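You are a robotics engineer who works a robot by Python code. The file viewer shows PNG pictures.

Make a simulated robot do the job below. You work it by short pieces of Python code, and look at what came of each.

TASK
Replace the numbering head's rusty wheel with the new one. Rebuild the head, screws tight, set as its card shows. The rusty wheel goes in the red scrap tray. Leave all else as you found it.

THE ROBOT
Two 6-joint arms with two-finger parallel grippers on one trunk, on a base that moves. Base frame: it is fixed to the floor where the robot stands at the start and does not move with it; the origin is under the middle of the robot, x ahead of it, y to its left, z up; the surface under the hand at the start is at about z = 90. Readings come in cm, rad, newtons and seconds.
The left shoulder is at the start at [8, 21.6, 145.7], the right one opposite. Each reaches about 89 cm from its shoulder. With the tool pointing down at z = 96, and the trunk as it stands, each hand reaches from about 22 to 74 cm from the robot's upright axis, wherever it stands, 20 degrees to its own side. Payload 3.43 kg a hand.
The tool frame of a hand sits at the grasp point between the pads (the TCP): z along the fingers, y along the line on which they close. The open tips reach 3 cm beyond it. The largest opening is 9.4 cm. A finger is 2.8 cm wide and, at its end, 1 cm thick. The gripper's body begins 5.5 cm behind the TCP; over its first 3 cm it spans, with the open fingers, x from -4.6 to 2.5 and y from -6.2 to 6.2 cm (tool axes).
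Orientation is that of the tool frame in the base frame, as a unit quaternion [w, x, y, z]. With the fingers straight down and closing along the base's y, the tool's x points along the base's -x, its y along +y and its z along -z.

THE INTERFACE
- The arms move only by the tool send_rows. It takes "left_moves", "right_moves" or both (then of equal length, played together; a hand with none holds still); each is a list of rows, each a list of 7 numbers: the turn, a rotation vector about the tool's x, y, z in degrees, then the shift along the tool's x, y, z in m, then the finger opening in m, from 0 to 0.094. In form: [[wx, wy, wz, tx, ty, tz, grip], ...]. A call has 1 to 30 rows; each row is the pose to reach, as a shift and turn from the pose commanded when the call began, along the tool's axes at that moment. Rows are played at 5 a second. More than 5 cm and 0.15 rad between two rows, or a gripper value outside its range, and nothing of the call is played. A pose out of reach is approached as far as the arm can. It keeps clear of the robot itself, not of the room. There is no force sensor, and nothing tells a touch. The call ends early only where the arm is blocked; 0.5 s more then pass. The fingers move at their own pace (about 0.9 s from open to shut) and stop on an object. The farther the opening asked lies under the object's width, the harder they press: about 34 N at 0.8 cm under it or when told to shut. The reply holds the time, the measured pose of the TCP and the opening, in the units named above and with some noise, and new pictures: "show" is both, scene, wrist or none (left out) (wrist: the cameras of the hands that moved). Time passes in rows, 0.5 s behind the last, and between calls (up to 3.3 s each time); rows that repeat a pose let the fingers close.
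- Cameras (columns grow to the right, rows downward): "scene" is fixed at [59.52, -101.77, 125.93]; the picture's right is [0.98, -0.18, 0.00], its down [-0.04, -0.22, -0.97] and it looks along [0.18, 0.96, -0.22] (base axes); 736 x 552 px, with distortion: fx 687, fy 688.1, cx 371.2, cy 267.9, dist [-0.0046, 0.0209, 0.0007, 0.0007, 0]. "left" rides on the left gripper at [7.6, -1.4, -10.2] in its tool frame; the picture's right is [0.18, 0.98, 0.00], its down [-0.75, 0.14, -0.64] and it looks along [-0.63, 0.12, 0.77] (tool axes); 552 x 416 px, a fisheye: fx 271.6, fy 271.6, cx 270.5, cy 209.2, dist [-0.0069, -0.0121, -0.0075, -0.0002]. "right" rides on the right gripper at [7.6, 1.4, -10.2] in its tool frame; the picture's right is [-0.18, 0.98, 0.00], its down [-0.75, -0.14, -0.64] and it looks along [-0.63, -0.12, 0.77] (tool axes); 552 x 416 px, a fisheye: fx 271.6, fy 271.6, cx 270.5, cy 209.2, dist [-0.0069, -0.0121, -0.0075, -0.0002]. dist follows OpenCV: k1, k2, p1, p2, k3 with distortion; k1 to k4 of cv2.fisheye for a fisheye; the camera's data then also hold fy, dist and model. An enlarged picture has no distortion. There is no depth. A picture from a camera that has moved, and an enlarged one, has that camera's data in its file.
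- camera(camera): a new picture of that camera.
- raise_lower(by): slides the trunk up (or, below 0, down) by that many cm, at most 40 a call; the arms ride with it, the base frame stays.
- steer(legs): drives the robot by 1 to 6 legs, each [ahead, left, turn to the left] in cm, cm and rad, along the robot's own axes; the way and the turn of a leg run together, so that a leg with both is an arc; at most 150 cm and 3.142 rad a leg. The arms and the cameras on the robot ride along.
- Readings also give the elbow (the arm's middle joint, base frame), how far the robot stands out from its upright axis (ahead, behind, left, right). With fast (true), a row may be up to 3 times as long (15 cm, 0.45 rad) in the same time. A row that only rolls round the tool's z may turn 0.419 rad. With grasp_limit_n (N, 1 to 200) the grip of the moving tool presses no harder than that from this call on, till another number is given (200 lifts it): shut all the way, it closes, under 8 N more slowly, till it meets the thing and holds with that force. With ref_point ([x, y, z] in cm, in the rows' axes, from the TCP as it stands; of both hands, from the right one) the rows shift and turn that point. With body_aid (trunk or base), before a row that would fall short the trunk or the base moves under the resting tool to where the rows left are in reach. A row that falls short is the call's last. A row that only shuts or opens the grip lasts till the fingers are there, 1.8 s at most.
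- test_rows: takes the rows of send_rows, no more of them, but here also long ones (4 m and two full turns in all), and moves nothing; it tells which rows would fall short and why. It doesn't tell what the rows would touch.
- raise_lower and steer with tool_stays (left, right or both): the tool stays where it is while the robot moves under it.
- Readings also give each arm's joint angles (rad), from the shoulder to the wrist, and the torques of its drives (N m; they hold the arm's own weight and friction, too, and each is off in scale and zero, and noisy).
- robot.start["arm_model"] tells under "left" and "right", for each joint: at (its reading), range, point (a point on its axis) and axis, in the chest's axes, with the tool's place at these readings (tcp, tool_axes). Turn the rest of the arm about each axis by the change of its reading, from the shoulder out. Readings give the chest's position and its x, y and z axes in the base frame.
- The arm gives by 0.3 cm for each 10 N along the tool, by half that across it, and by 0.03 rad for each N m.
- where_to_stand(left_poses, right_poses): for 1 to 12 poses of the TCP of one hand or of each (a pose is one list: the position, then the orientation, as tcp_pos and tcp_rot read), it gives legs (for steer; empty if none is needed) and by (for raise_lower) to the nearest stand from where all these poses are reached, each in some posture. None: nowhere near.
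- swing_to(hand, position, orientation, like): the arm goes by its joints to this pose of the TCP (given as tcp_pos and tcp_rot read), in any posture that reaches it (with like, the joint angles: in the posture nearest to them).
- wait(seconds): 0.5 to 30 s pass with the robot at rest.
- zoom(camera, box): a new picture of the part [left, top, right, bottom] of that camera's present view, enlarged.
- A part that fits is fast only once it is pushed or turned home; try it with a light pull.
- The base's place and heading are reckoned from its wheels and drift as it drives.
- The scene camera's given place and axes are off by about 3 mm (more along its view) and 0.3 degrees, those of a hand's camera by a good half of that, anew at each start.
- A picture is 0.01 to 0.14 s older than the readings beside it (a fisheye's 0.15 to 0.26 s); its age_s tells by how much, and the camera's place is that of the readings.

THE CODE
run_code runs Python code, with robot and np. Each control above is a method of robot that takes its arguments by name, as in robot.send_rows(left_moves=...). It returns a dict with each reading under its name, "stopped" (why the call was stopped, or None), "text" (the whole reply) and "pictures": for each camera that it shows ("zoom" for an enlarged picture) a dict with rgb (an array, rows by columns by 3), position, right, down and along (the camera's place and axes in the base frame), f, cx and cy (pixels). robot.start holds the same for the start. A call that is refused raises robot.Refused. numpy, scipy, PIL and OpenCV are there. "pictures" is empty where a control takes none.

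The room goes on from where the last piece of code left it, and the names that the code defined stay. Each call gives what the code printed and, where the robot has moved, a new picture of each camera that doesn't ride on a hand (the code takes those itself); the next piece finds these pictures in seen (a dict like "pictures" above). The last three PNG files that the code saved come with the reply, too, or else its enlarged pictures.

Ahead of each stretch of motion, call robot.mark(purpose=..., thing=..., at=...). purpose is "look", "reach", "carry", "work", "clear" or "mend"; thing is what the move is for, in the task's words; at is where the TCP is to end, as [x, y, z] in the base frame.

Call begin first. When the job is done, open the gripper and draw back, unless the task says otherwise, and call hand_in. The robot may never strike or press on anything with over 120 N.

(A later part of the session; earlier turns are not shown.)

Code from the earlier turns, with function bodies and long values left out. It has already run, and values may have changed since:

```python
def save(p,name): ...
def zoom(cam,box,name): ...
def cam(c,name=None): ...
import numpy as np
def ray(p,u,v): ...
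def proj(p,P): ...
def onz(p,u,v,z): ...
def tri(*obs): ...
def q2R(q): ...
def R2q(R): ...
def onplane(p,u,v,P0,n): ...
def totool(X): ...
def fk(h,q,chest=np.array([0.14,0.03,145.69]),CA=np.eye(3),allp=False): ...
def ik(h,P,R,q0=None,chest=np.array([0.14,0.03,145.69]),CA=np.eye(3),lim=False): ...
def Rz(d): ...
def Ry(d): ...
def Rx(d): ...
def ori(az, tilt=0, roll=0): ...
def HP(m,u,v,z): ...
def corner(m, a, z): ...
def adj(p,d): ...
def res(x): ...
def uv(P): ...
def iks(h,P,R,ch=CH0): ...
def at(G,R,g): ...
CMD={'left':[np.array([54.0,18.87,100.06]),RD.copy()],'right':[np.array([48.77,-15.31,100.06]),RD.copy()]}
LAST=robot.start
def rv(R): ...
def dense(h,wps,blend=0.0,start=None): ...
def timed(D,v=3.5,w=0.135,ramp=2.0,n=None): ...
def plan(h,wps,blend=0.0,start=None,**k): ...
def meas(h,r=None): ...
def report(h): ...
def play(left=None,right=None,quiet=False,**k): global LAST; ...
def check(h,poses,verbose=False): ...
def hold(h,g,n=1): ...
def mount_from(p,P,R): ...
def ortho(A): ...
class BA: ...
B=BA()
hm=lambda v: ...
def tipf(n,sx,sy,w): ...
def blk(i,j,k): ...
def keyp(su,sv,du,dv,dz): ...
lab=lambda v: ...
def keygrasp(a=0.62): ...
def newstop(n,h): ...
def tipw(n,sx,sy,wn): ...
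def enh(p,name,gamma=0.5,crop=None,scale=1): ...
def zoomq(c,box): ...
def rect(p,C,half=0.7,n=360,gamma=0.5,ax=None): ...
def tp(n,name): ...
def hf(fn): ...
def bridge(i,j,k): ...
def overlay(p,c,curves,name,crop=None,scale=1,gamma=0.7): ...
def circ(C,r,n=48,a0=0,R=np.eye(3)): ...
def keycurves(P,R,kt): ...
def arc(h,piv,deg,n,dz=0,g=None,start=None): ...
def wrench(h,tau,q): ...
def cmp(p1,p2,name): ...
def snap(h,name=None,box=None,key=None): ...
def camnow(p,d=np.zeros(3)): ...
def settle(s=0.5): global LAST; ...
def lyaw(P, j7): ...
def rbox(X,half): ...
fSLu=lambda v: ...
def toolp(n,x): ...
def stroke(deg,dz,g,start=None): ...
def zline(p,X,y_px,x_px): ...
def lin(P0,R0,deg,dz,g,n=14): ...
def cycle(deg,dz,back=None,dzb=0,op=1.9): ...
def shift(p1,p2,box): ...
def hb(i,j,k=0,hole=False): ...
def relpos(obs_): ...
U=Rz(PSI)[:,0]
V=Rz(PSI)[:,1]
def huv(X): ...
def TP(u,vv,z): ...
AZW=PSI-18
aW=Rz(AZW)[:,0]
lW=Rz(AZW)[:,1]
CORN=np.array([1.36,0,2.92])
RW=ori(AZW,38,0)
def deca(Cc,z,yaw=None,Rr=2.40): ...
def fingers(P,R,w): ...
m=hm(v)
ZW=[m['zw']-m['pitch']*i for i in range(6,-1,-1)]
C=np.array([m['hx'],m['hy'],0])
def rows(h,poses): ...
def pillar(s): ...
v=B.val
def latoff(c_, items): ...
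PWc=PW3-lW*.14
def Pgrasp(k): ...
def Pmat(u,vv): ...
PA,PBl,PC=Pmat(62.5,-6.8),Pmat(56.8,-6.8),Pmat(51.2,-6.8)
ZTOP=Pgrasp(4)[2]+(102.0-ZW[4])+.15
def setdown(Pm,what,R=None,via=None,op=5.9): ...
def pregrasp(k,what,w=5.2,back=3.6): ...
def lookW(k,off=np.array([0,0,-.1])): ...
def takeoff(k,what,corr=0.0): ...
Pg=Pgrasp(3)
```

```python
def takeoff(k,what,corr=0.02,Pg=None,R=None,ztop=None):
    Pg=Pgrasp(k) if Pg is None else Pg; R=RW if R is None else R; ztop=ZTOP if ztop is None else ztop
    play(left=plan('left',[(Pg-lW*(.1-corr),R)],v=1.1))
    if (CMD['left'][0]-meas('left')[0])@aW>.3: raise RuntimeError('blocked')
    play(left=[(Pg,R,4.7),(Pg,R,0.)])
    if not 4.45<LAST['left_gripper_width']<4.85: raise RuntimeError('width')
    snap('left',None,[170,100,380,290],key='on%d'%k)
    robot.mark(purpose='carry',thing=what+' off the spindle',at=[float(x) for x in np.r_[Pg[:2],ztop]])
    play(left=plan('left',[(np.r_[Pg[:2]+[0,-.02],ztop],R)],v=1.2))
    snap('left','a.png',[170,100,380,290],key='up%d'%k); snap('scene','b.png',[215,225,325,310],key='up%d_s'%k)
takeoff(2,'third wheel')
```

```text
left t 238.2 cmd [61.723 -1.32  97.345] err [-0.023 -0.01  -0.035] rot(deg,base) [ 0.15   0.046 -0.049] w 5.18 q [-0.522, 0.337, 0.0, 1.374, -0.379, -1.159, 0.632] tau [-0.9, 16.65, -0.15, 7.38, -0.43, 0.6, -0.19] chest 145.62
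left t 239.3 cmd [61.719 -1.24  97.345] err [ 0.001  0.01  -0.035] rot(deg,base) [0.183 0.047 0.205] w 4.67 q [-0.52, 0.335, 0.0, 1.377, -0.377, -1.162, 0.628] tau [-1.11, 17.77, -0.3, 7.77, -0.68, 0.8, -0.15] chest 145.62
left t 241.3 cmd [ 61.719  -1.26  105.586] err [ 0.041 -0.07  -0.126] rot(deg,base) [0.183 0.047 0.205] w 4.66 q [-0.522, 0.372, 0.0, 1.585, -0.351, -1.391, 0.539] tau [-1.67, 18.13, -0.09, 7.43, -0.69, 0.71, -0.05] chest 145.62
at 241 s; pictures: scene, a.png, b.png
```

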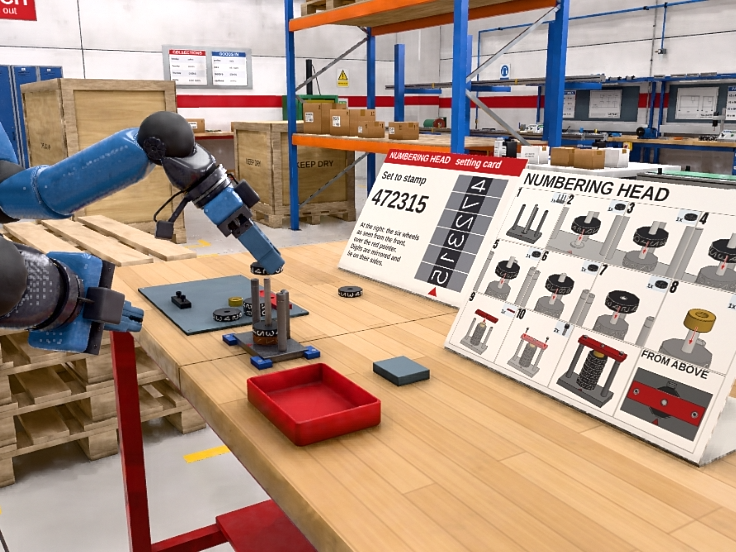

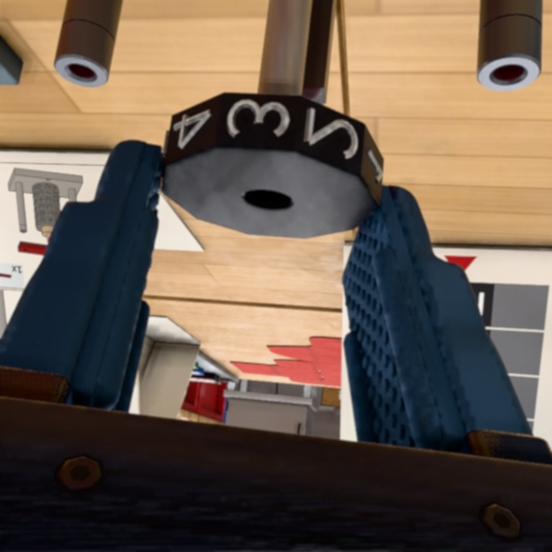

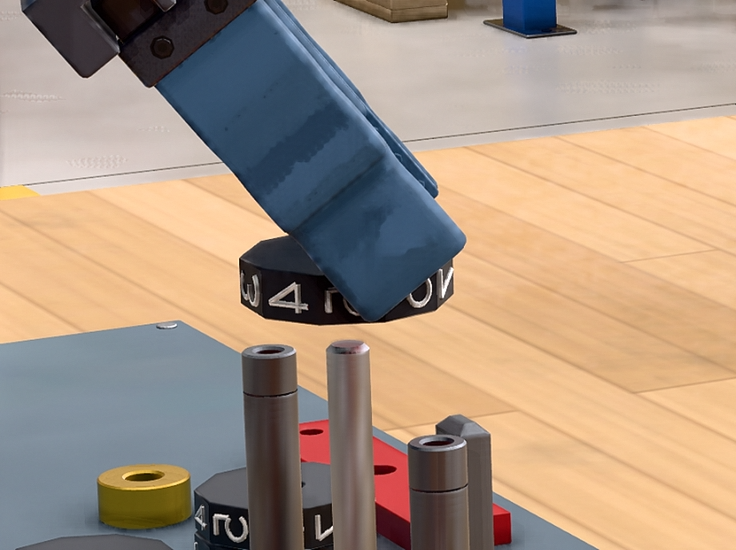

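```python
PB2=PBl+[0,0,1.187+.02]
setdown(PB2,'third wheel')
snap('left',None,[170,100,380,290],key='B2_mat')
pregrasp(1,'second wheel',back=4.2)
a,c_=lookW(1); snap('scene','b.png',[170,260,310,365]);
```

```text
check left 17 rows; margin 0.595 err 0.0 max dq 0.06 end q [-0.235 -0.005  0.     1.759 -0.197 -1.119  0.317]
left t 244.9 cmd [55.012 14.021 95.361] err [ 0.088  0.059 -0.151] rot(deg,base) [0.183 0.047 0.205] w 4.66 q [-0.234, -0.005, 0.0, 1.759, -0.201, -1.121, 0.318] tau [-1.5, 11.76, 0.51, 8.07, -0.4, 0.94, 0.0] chest 145.62
check left 10 rows; margin 0.666 err 0.0 max dq 0.09 end q [-0.572  0.234  0.     1.486 -0.4   -1.186  0.677]
left t 248.6 cmd [57.53  -1.569 96.158] err [ 0.01  -0.121 -0.028] rot(deg,base) [0.183 0.047 0.205] w 5.16 q [-0.578, 0.236, 0.0, 1.48, -0.407, -1.187, 0.682] tau [-1.55, 14.5, 0.24, 7.45, -0.64, 0.56, -0.08] chest 145.62
at 249 s; pictures: scene, a.png, b.png
```

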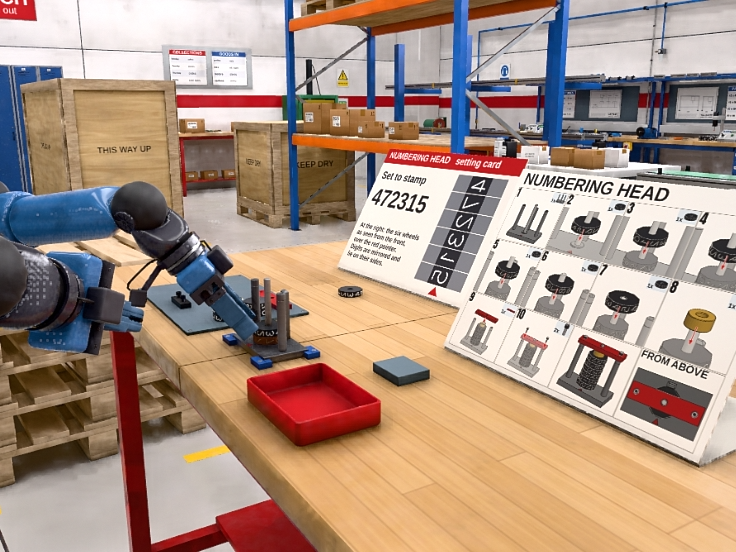

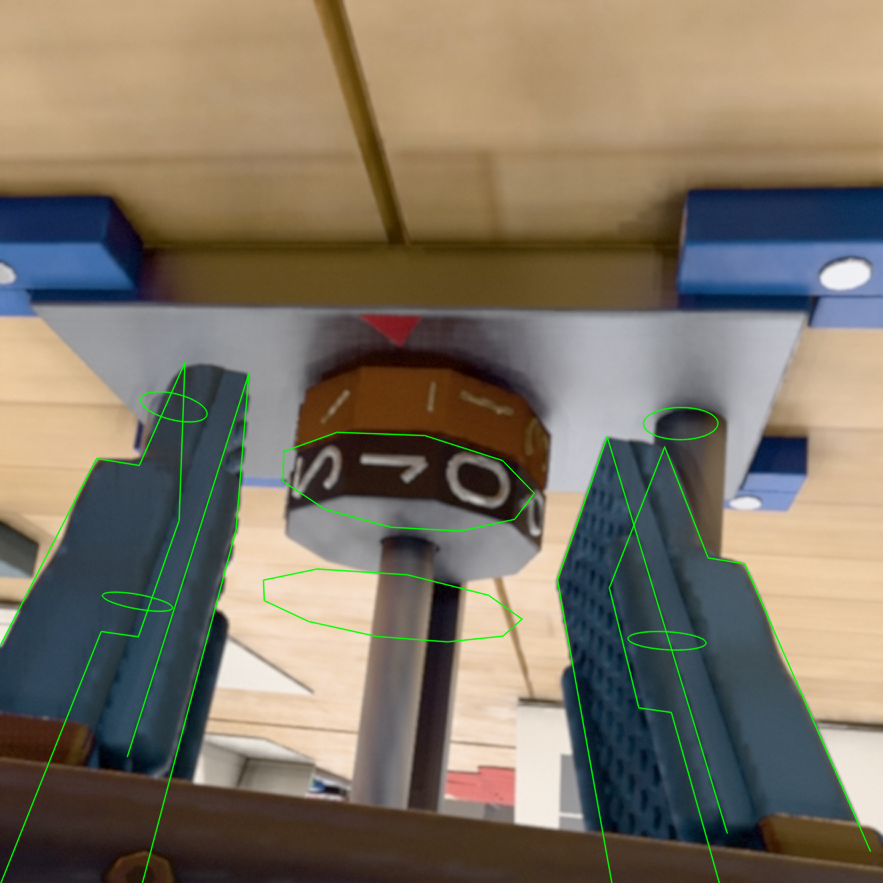

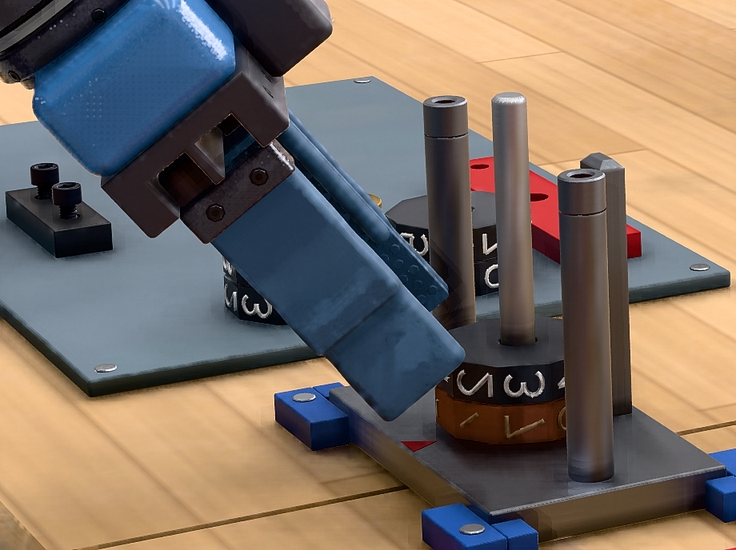

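```python
b=snap('scene',None,[170,260,310,365]); cs=B.camof(v,b,'scene'); P,R=CMD['left']; P=P+[0,-.03,-.1]
for px,yy in [((293,160),-4.3),((209,243),-4.3),((290,118),-5.0),((152,238),-5.0),((465,358),-3.3),((390,421),-3.3)]:
    X=onplane(cs,*px,P+R[:,1]*yy,R[:,1]); Xg=X+aW*4.2
    print(px,'tool',R.T@(X-P),'at grasp: fwd',(Xg-C)@aW,'z',Xg[2])
print('pillar top',m['zb']-m['bt'],'fwd',(V*4.903)@aW)
```

```text
(293, 160) tool [-1.688 -4.3   -4.747] at grasp: fwd -2.0184945727969366 z 100.83738223807718
(209, 243) tool [ 1.468 -4.3   -4.47 ] at grasp: fwd -4.335213763862722 z 98.67657639722188
(290, 118) tool [-2.485 -5.    -5.826] at grasp: fwd -2.055364369256493 z 102.17854485628934
(152, 238) tool [ 2.349 -5.    -5.716] at grasp: fwd -5.796792913531972 z 99.11526542223143
(465, 358) tool [-1.33  -3.3    2.896] at grasp: fwd 2.4044896947882286 z 94.59506009081606
(390, 421) tool [ 1.375 -3.3    2.901] at grasp: fwd 0.2761864137125025 z 92.92488182620811
pillar top 100.01088237147152 fwd -1.515110323420367
at 249 s; pictures: 323_zoom.png
```

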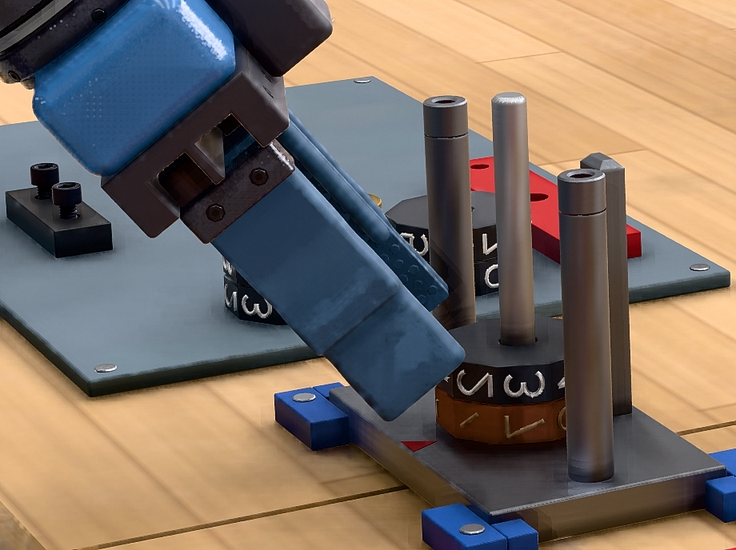

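```python
takeoff(1,'second wheel',corr=0.0)
```

```text
left t 250.2 cmd [61.724 -1.34  96.158] err [-0.044 -0.1   -0.248] rot(deg,base) [0.183 0.047 0.205] w 5.17 q [-0.524, 0.337, 0.0, 1.333, -0.386, -1.124, 0.648] tau [-1.02, 17.09, -0.31, 8.52, -0.45, 0.52, -0.15] chest 145.62
left t 251.6 cmd [61.719 -1.24  96.158] err [0.111 0.07  0.032] rot(deg,base) [0.108 0.191 0.057] w 4.68 q [-0.52, 0.335, 0.0, 1.339, -0.382, -1.126, 0.644] tau [-1.5, 16.4, -0.08, 7.74, -0.43, 0.58, -0.11] chest 145.62
left t 254.0 cmd [ 61.719  -1.26  105.586] err [ 0.011 -0.03  -0.046] rot(deg,base) [0.108 0.191 0.057] w 4.68 q [-0.52, 0.372, 0.0, 1.583, -0.351, -1.389, 0.539] tau [-0.88, 18.12, -0.06, 7.52, -0.61, 0.81, -0.12] chest 145.62
at 254 s; pictures: scene, a.png, b.png
```

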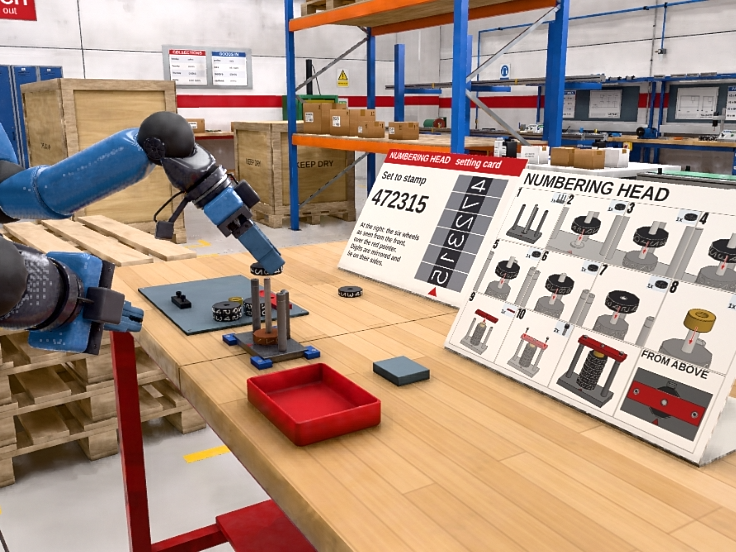

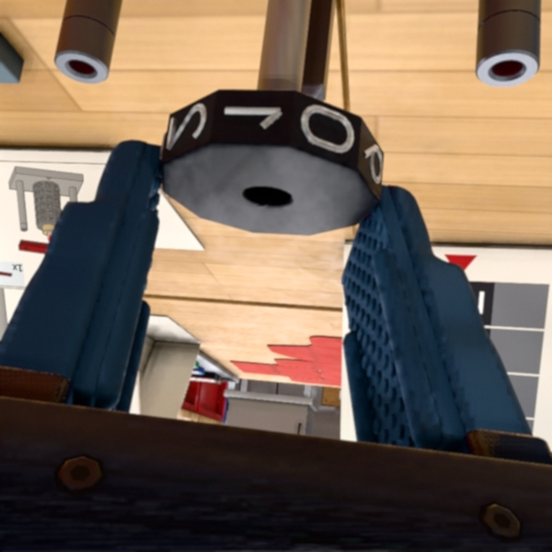

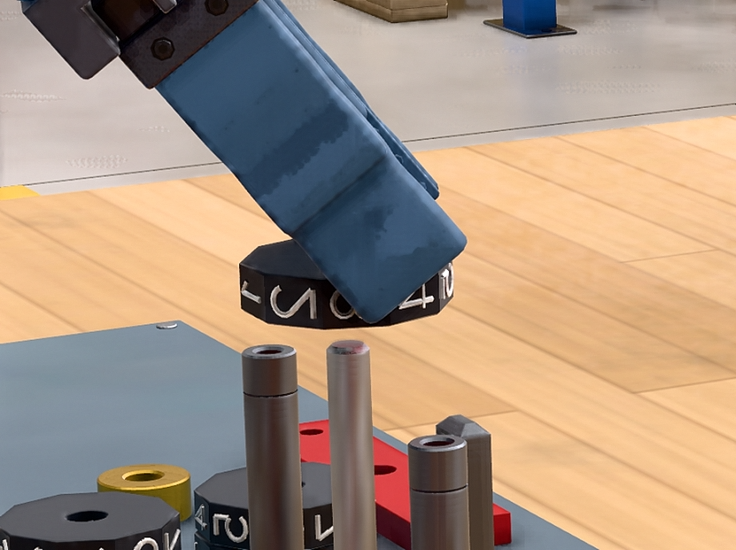

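```python
setdown(PC+[0,0,.06],'second wheel')
snap('left',None,[170,100,380,290],key='C_mat')
R45=ori(AZW,45); P45=at(Pgrasp(0)+RW@CORN-aW*.1,R45,CORN); print(P45)
P0,R0_=CMD['left']; pre=P45-aW*4.2-lW*.1
T=plan('left',[(P0-R0_[:,2]*3.2+[0,0,.8],R0_),([49,5,97],ori(AZW,41)),(pre-aW*3.2+[0,.3,0.6],R45),(pre,R45)],blend=.7,v=3)
T=[(P,R,5.9 if i<3 else 5.15) for i,(P,R,g) in enumerate(T)]
check('left',T); robot.mark(purpose='reach',thing='rusty wheel',at=[float(x) for x in P45]); play(left=T,quiet=True); settle(); report('left')
_PW=PWc
a,c_=lookW(0); snap('scene','b.png',[170,260,310,365]);
```

```text
check left 18 rows; margin 0.574 err 0.0 max dq 0.07 end q [-0.337 -0.129  0.     1.851 -0.266 -1.112  0.435]
left t 257.8 cmd [49.789 12.002 94.214] err [-0.009 -0.012 -0.214] rot(deg,base) [0.183 0.047 0.205] w 4.68 q [-0.34, -0.131, 0.0, 1.848, -0.271, -1.11, 0.44] tau [-1.25, 8.14, -0.49, 8.64, -0.5, 0.75, -0.11] chest 145.62
[61.242 -1.266 94.859]
check left 10 rows; margin 0.603 err 0.0 max dq 0.1 end q [-0.605  0.18   0.     1.466 -0.526 -1.043  0.786]
left t 261.6 cmd [57.054 -1.595 94.859] err [-0.114  0.025 -0.069] rot(deg,base) [-0.236  0.177  0.122] w 5.16 q [-0.606, 0.178, 0.0, 1.468, -0.524, -1.047, 0.789] tau [-1.67, 13.47, -0.01, 8.29, -0.6, 0.57, -0.07] chest 145.62
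at 262 s; pictures: scene, a.png, b.png
```

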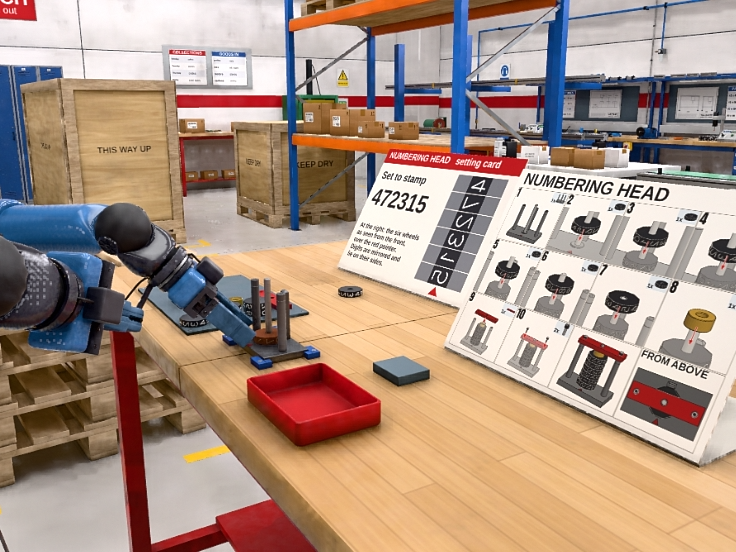

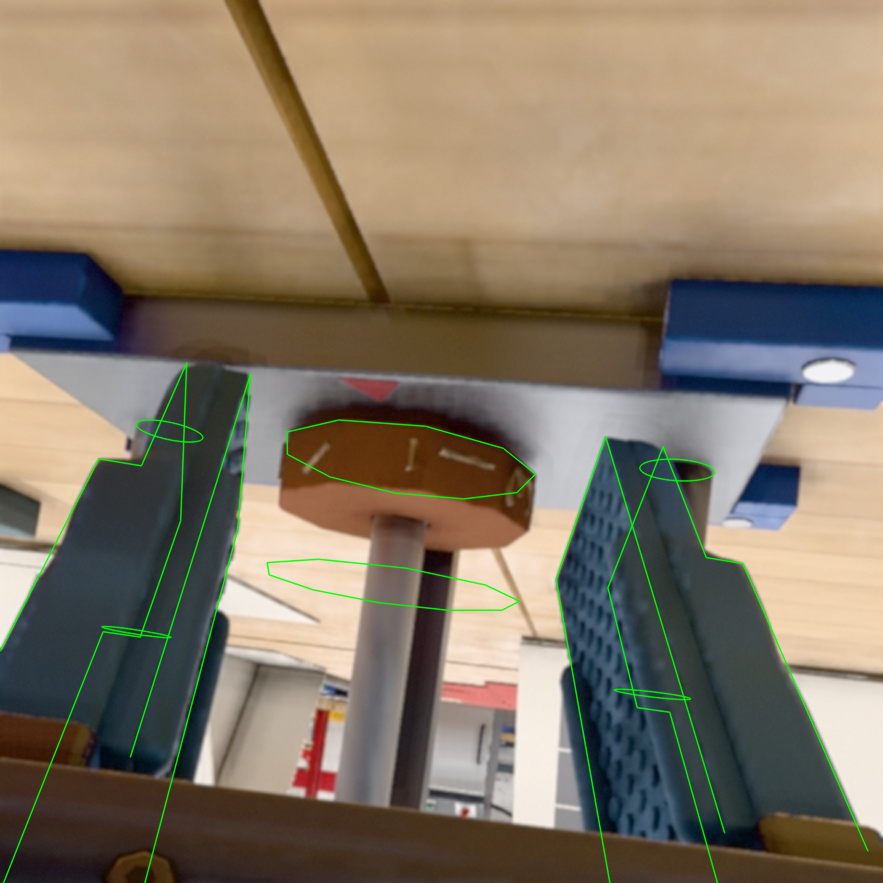

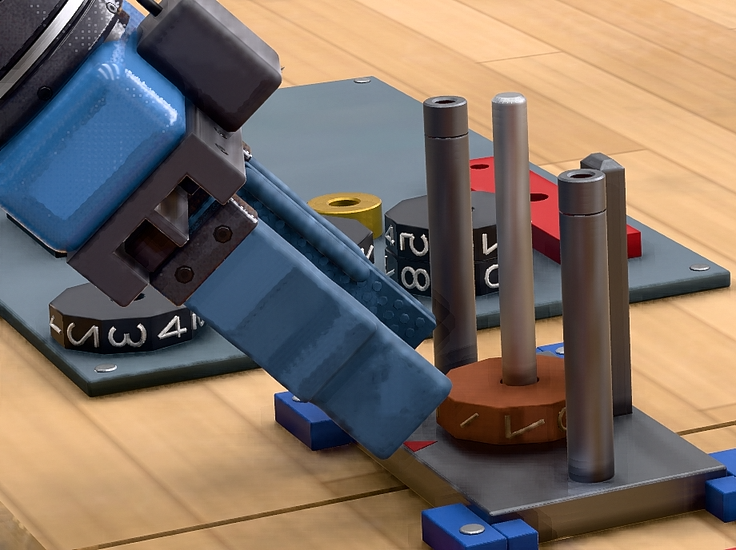

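```python
ZT45=P45[2]+(ZTOP-Pgrasp(0)[2]); print(ZT45)
Pg=P45
play(left=plan('left',[(Pg-lW*.12,R45)],v=1.1))
if (CMD['left'][0]-meas('left')[0])@aW>.3: raise RuntimeError('blocked')
play(left=[(Pg-lW*.03,R45,4.7),(Pg-lW*.03,R45,0.)])
snap('left',None,[170,100,380,290],key='on0'); snap('scene',None,[215,285,325,370],key='on0_s')
robot.mark(purpose='carry',thing='rusty wheel off the spindle',at=[float(x) for x in np.r_[Pg[:2],ZT45]])
play(left=plan('left',[(Pg-lW*.03+[0,0,.9],R45)],v=.5))
if CMD['left'][0][2]-meas('left')[0][2]>.55: raise RuntimeError('stuck')
play(left=plan('left',[(np.r_[Pg[:2]+[0,-.04],ZT45],R45)],v=1.3))
snap('left','a.png',[170,100,380,290],key='up0'); snap('scene','b.png',[215,225,325,310],key='up0_s')
tz=snap('scene','c.png',[235,345,395,465],key='tray')
```

```text
105.47415599804064
left t 263.0 cmd [61.249 -1.386 94.859] err [ 0.071 -0.034 -0.069] rot(deg,base) [-0.13   0.18   0.165] w 5.16 q [-0.548, 0.284, 0.0, 1.325, -0.501, -0.986, 0.752] tau [-1.42, 15.79, -0.47, 8.03, -0.57, 0.5, -0.13] chest 145.62
left t 264.8 cmd [61.244 -1.296 94.859] err [-0.044  0.066 -0.179] rot(deg,base) [-0.123 -0.076  0.166] w 4.66 q [-0.548, 0.278, 0.0, 1.33, -0.506, -0.979, 0.756] tau [-2.65, 17.22, -0.84, 8.0, -0.5, 0.87, -0.09] chest 145.62
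left t 265.9 cmd [61.244 -1.296 95.759] err [-0.044  0.066 -0.209] rot(deg,base) [-0.084  0.075  0.058] w 4.66 q [-0.546, 0.276, 0.0, 1.36, -0.494, -1.007, 0.735] tau [-1.12, 16.9, 0.37, 8.95, -0.86, 1.11, -0.1] chest 145.62
left t 268.2 cmd [ 61.242  -1.306 105.474] err [-0.052  0.156 -0.184] rot(deg,base) [-0.084  0.075  0.058] w 4.66 q [-0.546, 0.304, 0.0, 1.625, -0.433, -1.267, 0.592] tau [-1.0, 17.27, -0.34, 7.93, -0.75, 0.82, -0.25] chest 145.62
at 268 s; pictures: scene, a.png, b.png, c.png
```

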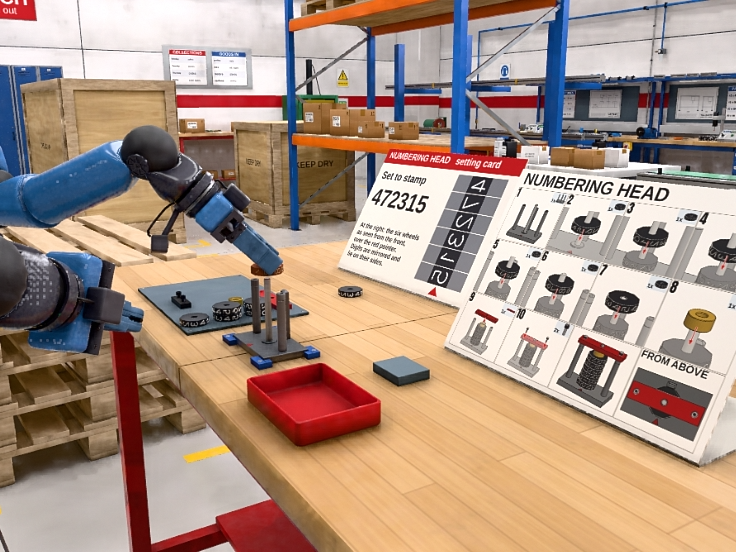

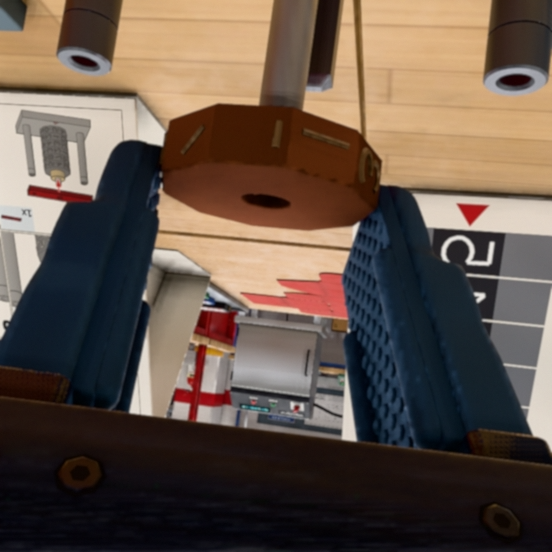

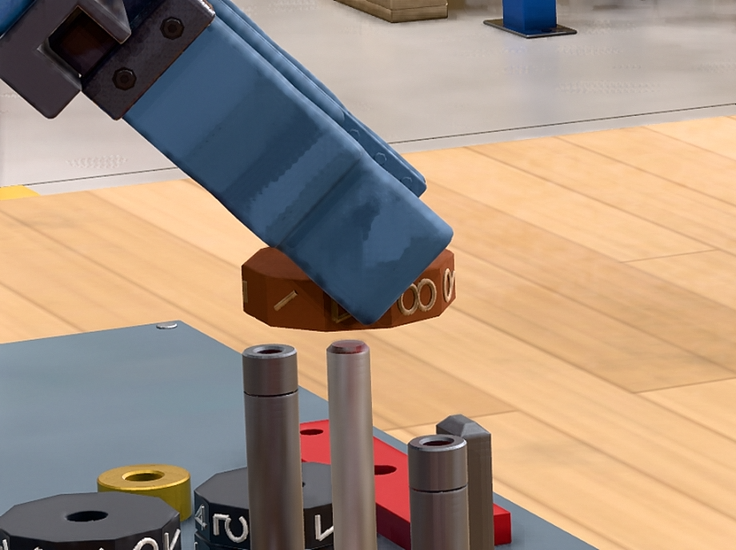

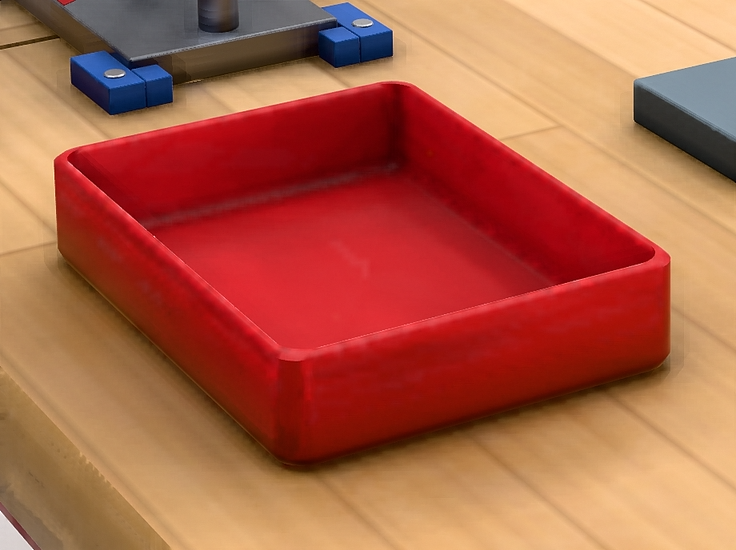

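```python
cs=B.camof(v,tz,'scene'); zt=v['zt'][0]
b0=onz(cs,290,470,zt); top=onplane(cs,290,358,b0,np.array([0.05,1,0])); print(b0,top)
tc=[onz(cs,*px,top[2]) for px in [(50,158),(398,78),(676,258),(285,366)]]; print([np.round([x@U,x@V],2) for x in tc], np.mean(tc,0))
print('floor',onplane(cs,398,165,tc[1]-U*.4-V*.4,np.array([0.1,1,0])))
zw2=snap('scene',None,[325,275,375,312],key='nw_s'); cs=B.camof(v,zw2,'scene')
pts=np.array([onz(cs,*px,zt+1.187) for px in [(312,252),(430,250),(519,229),(552,205),(513,178),(427,162),(318,163),(231,181),(191,208),(223,233)]])
NW=pts.mean(0); ang=np.degrees(np.arctan2(*(pts-NW)[:,[1,0]].T)); print(NW,onz(cs,372,205,zt+1.187),np.linalg.norm((pts-NW)[:,:2],axis=1),(ang-36*np.arange(10)+180)%360-180)
for up in (0,-3,-5,-7):
    ch=np.r_[0,0,145.62+up]
    for az in (-35,-20):
        R=ori(az,45); print(up,'tray',az,iks('left',at([66,-23.5,90.7],R,CORN),R,ch))
    for az in (-7.5,28.5,64.5):
        R=ori(az,45); print(up,'new',az,iks('left',at(np.r_[NW[:2],90.4],R,CORN),R,ch))
```

```text
[ 63.933 -33.474  90.121] [ 64.005 -33.477  92.978]
[array([ 47.38, -39.85]), array([ 58.21, -39.45]), array([ 58.33, -54.29]), array([ 47.35, -54.62])] [ 66.228 -24.847  92.978]
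floor [ 68.414 -16.342  90.508]
[78.984 27.305 91.308] [78.994 27.341 91.308] [2.475 2.423 2.328 2.409 2.364 2.413 2.402 2.337 2.411 2.381] [-117.163 -116.28  -113.793 -117.77  -116.506 -116.856 -117.062 -116.461 -115.801 -118.359]
0 tray -35 (array([-0.674,  0.767,  0.   ,  0.491, -0.072, -0.476,  0.107]), 'FAIL', np.float64(0.46))
0 tray -20 (array([-0.742,  0.811,  0.   ,  0.412, -0.449, -0.532,  0.669]), 'FAIL', np.float64(0.38))
0 new -7.5 (array([ 0.139,  0.733,  0.   ,  0.527,  0.386, -0.525, -0.531]), 'ok', np.float64(0.49))
0 new 28.5 (array([-0.03 ,  0.909,  0.   ,  0.172, -0.798, -0.509,  1.121]), 'FAIL', np.float64(0.14))
0 new 64.5 (array([-0.129,  0.857,  0.   ,  0.4  , -0.746, -1.094,  1.51 ]), 'FAIL', np.float64(0.37))
-3 tray -35 (array([-0.674,  0.768,  0.   ,  0.569, -0.084, -0.555,  0.116]), 'ok', np.float64(0.53))
-3 tray -20 (array([-0.742,  0.859,  0.   ,  0.391, -0.527, -0.568,  0.741]), 'ok', np.float64(0.36))
-3 new -7.5 (array([ 0.139,  0.664,  0.   ,  0.755,  0.306, -0.675, -0.435]), 'ok', np.float64(0.72))
-3 new 28.5 (array([-0.03 ,  0.737,  0.   ,  0.62 , -0.565, -0.727,  0.833]), 'ok', np.float64(0.59))
-3 new 64.5 (array([-0.129,  0.855,  0.   ,  0.479, -0.746, -1.151,  1.468]), 'FAIL', np.float64(0.44))
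-5 tray -35 (array([-0.674,  0.729,  0.   ,  0.71 , -0.073, -0.656,  0.102]), 'ok', np.float64(0.67))
-5 tray -20 (array([-0.742,  0.787,  0.   ,  0.601, -0.439, -0.69 ,  0.633]), 'ok', np.float64(0.57))
-5 new -7.5 (array([ 0.139,  0.642,  0.   ,  0.859,  0.279, -0.754, -0.399]), 'ok', np.float64(0.82))
-5 new 28.5 (array([-0.03 ,  0.703,  0.   ,  0.749, -0.514, -0.808,  0.763]), 'ok', np.float64(0.71))
-5 new 64.5 (array([-0.129,  0.916,  0.   ,  0.4  , -0.763, -1.149,  1.493]), 'FAIL', np.float64(0.37))
-7 tray -35 (array([-0.674,  0.707,  0.   ,  0.814, -0.066, -0.738,  0.093]), 'ok', np.float64(0.78))
-7 tray -20 (array([-0.742,  0.755,  0.   ,  0.726, -0.397, -0.775,  0.576]), 'ok', np.float64(0.69))
-7 new -7.5 (array([ 0.139,  0.629,  0.   ,  0.945,  0.26 , -0.824, -0.372]), 'ok', np.float64(0.91))
-7 new 28.5 (array([-0.03 ,  0.683,  0.   ,  0.848, -0.48 , -0.878,  0.712]), 'ok', np.float64(0.81))
-7 new 64.5 (array([-0.129,  0.941,  0.   ,  0.4  , -0.767, -1.171,  1.483]), 'FAIL', np.float64(0.37))
at 268 s; pictures: 349_zoom.png
```

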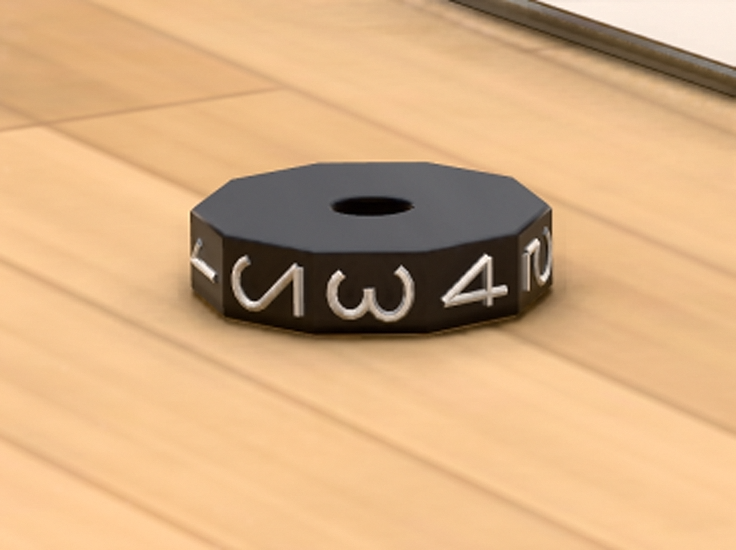

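```python
RT=ori(-25,45); WT=TP(53.3,-46.3,90.48)
WH45=R45.T@(np.r_[C[:2],ZW[0]]-(P45+lW*((C-PWc)@lW)))   # wheel's bottom centre in the tool, in commanded terms
print(WH45)
PT=at(WT,RT,WH45); print(PT)
P0,R0_=CMD['left']
T=plan('left',[([61.5,-11,105.4],ori(-10,45)),(np.r_[PT[:2],104.0],RT)],blend=1.5,v=2.6)
check('left',T); robot.mark(purpose='carry',thing='rusty wheel to the red scrap tray',at=[float(x) for x in PT]); play(left=T)
def trunk(by):
    global LAST
    c0=LAST['chest position'][2]; LAST=robot.raise_lower(by=by); print(LAST['stopped'],c0,LAST['chest position'],LAST['trunk travel left (down, up)'])
    for h in CMD: CMD[h][0]=CMD[h][0]+[0,0,by]; report(h)
trunk(-5)
a=snap('left',None,[120,30,430,330]); P,R=CMD['left']; c_=B.camof(v,a,'x',(P,R),'left')
overlay(a,c_,[np.array(tc+[tc[0]]),circ(WT,2.4)],'a.png',None,1.4); snap('scene','b.png',[200,270,420,460]);
```

```text
[ 1.713 -0.     2.988]
[ 65.59  -23.589  93.804]
check left 11 rows; margin 0.741 err 0.0 max dq 0.13 end q [-0.72   0.747  0.     0.843 -0.268 -0.844  0.384]
left t 270.8 cmd [ 65.59  -23.589 104.   ] err [-0.17  -0.051 -0.23 ] rot(deg,base) [ 0.018 -0.045 -0.11 ] w 4.66 q [-0.723, 0.742, 0.0, 0.848, -0.269, -0.845, 0.384] tau [-1.53, 23.81, -0.25, 8.6, -0.38, 0.89, -0.13] chest 145.62
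None 145.62 [-0.0, -0.03, 140.76] [-73.8, 10.2]
left t 272.0 cmd [ 65.59  -23.589  99.   ] err [-0.24  -0.011 -0.07 ] rot(deg,base) [ 0.018 -0.045 -0.11 ] w 4.66 q [-0.723, 0.74, 0.0, 0.852, -0.271, -0.846, 0.386] tau [-1.73, 23.99, -0.1, 7.77, -0.38, 1.23, -0.02] chest 140.76
right t 272.0 cmd [ 45.  -25.   98.5] err [0.02 0.02 0.  ] rot(deg,base) [ 0.093 -0.022  0.039] w 0.41 q [0.602, 0.007, 0.0, 1.775, 1.152, -1.824, 0.115] tau [-0.79, 9.05, 0.7, 7.39, 1.14, 0.31, -0.03] chest 140.76
at 272 s; pictures: scene, a.png, b.png
```

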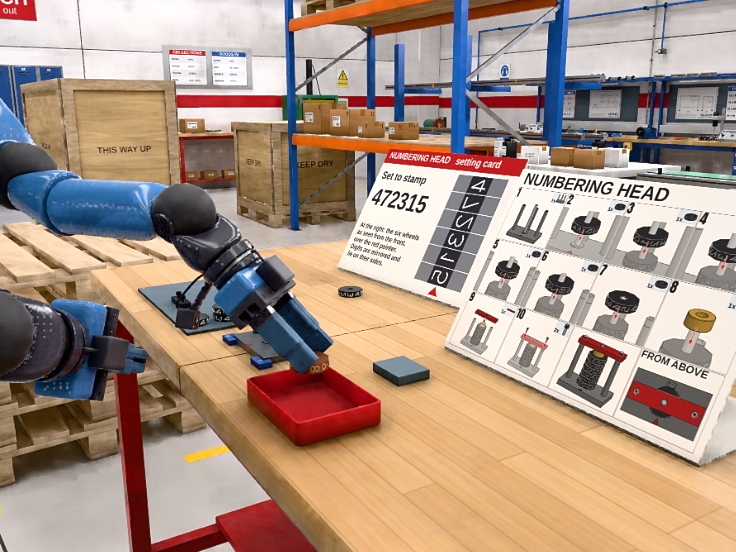

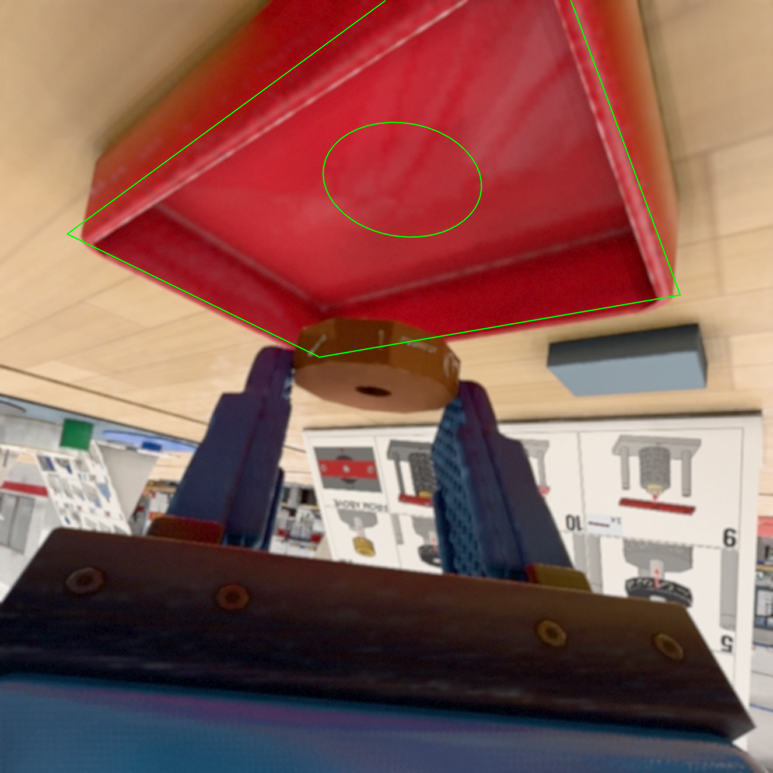

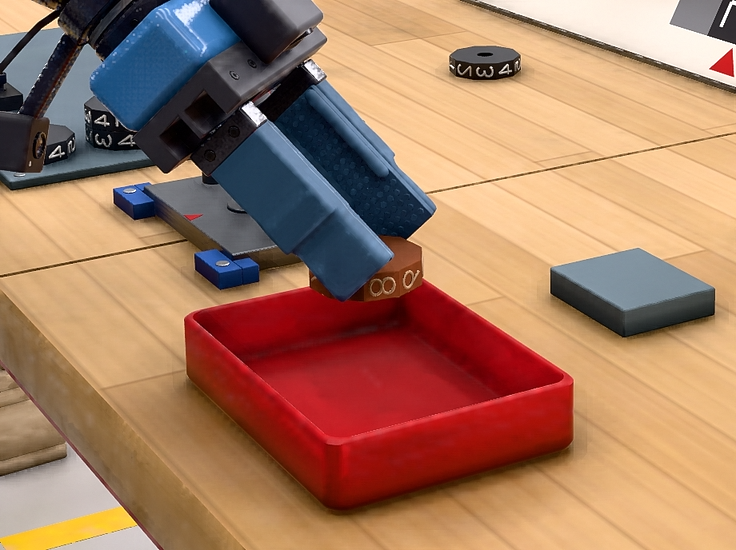

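```python
PT2=PT+U*.35
T=plan('left',[(PT2+[0,0,3],RT),(PT2+[0,0,.6],RT)],blend=.4,v=1.5); T+=plan('left',[(PT2+[0,0,.05],RT)],start=T[-1],v=.35)
check('left',T); play(left=T)
snap('scene','c.png',[230,300,400,450])
robot.mark(purpose='clear',thing='rusty wheel (left in the tray)',at=[float(x) for x in PT2+[0,0,6]])
play(left=hold('left',5.35),quiet=True)
AZ1=27.4; R1=ori(AZ1,45); a1=Rz(AZ1)[:,0]
PN=at(np.r_[NW[:2],zt],R1,WH45); pre=PN-a1*4.3+[0,0,.8]; print(PN)
T=plan('left',[(PT2+[0,0,6],RT),([67,-11,106],ori(-12,45)),([69,7,106],ori(8,45)),([72,20,100.5],ori(24,45)),(pre,R1)],blend=1.5,v=3.3)
T=[(P,R,5.35 if i<5 else 6.2) for i,(P,R,g) in enumerate(T)]
check('left',T); robot.mark(purpose='reach',thing='new wheel',at=[float(x) for x in PN]); play(left=T,quiet=True); settle(); report('left')
a=snap('left',None,[190,90,370,260],key='nw1'); P,R=CMD['left']; P=P+[0,0,-.1]; c_=B.camof(v,a,'x',(P,R),'left')
cv=[deca(NW,z,-98.6) for z in (zt,zt+1.187)]+[circ(np.r_[NW[:2],zt+1.187],.55)]+fingers(P,R,6.2)
overlay(a,c_,cv,'a.png',None,1.6); b=snap('scene',None,[290,255,380,322],key='nw1s'); overlay(b,B.camof(v,b,'scene'),cv,'b.png',None,1.2);
```

```text
check left 10 rows; margin 0.486 err 0.0 max dq 0.07 end q [-0.715  0.827  0.     0.521 -0.346 -0.611  0.487]
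left t 274.1 cmd [ 65.917 -23.463  93.854] err [-0.027 -0.037 -0.144] rot(deg,base) [ 0.078 -0.059  0.036] w 4.66 q [-0.717, 0.817, 0.0, 0.545, -0.342, -0.623, 0.482] tau [-1.55, 24.52, -0.02, 7.96, -0.44, 1.0, -0.14] chest 140.76
[78.183 26.89  93.445]
check left 21 rows; margin 0.552 err 0.0 max dq 0.17 end q [-0.062  0.539  0.     1.058 -0.466 -0.943  0.688]
left t 280.3 cmd [74.366 24.911 94.245] err [-0.156 -0.131 -0.125] rot(deg,base) [-0.176  0.325 -0.262] w 6.13 q [-0.061, 0.532, 0.0, 1.073, -0.456, -0.949, 0.675] tau [-1.64, 20.13, -0.61, 7.71, -0.54, 0.73, -0.12] chest 140.76
at 280 s; pictures: scene, c.png, a.png, b.png
```

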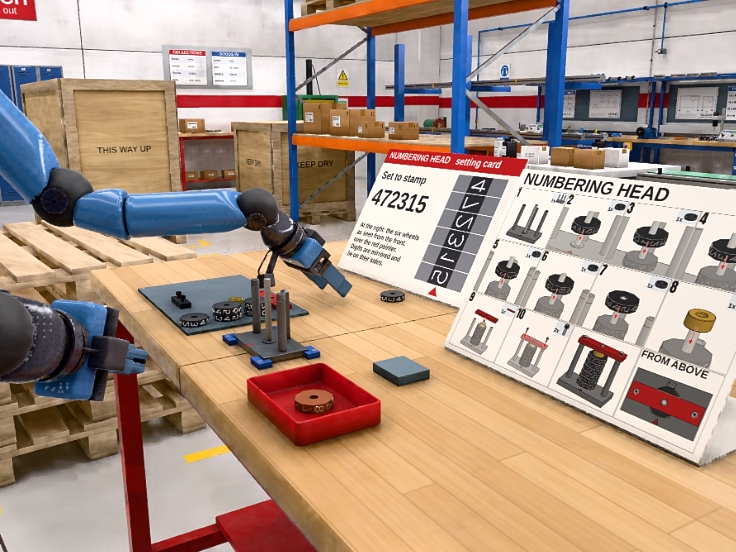

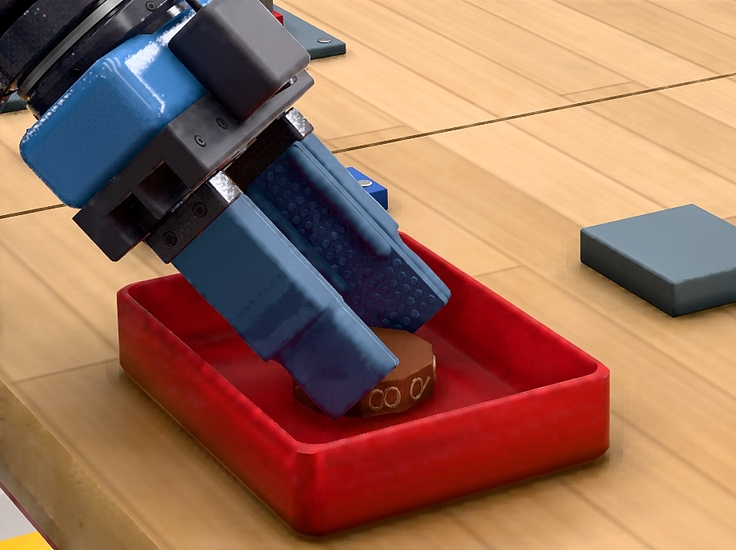

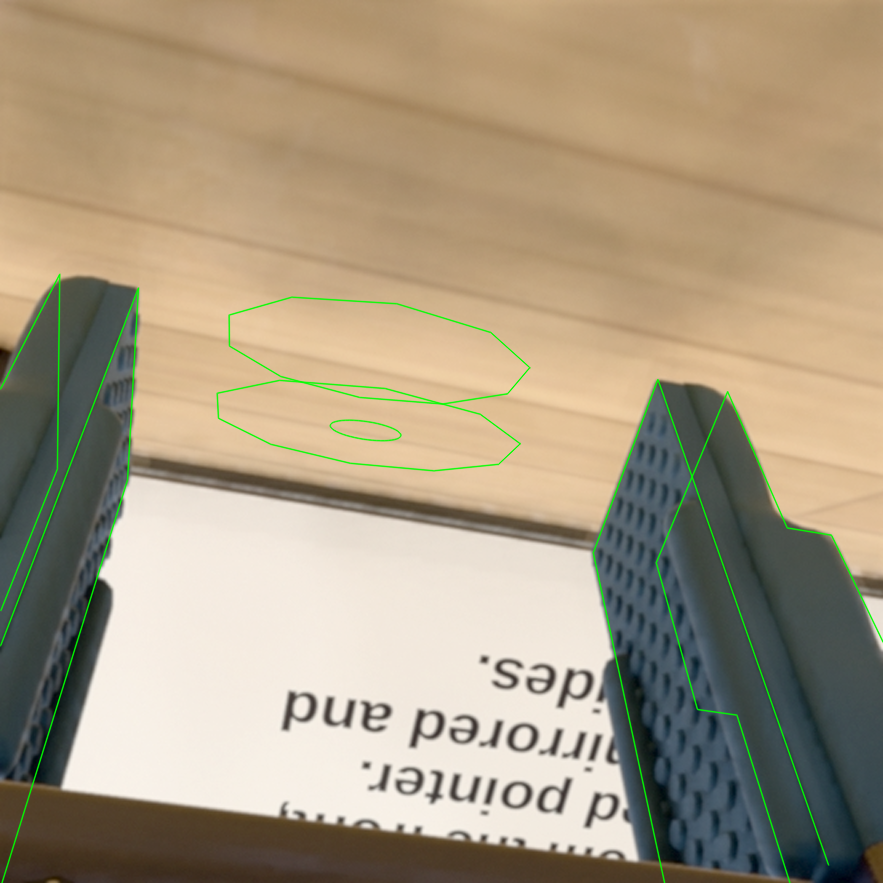

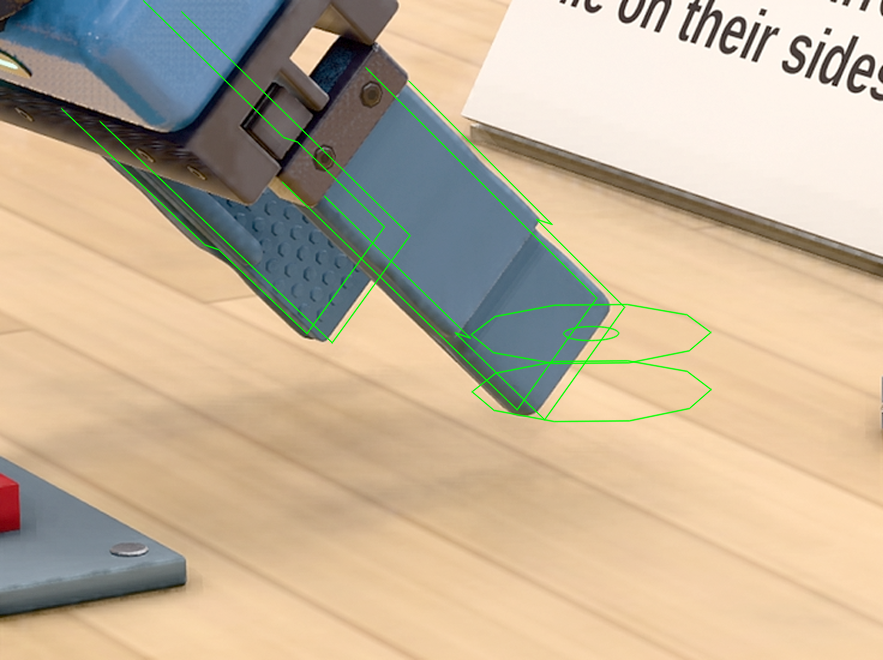

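```python
zn=snap('scene','a.png',[370,280,418,316],key='nw2s')
snap('scene','b.png',[150,265,320,385])
fl=snap('left',None,key='nw2full'); cs=B.camof(v,zn,'scene'); X=onz(cs,355,240,zt+1.19); print(X)
P,R=CMD['left']; u0,v0=proj(B.camof(v,fl,'x',(P,R),'left'),X); print(u0,v0)
a=snap('left','c.png',[u0-70,v0-70,u0+70,v0+70],key='nw2l')
```

```text
[86.189 20.739 91.311]
151.46966666334413 160.01096253012258
at 280 s; pictures: a.png, b.png, c.png
```

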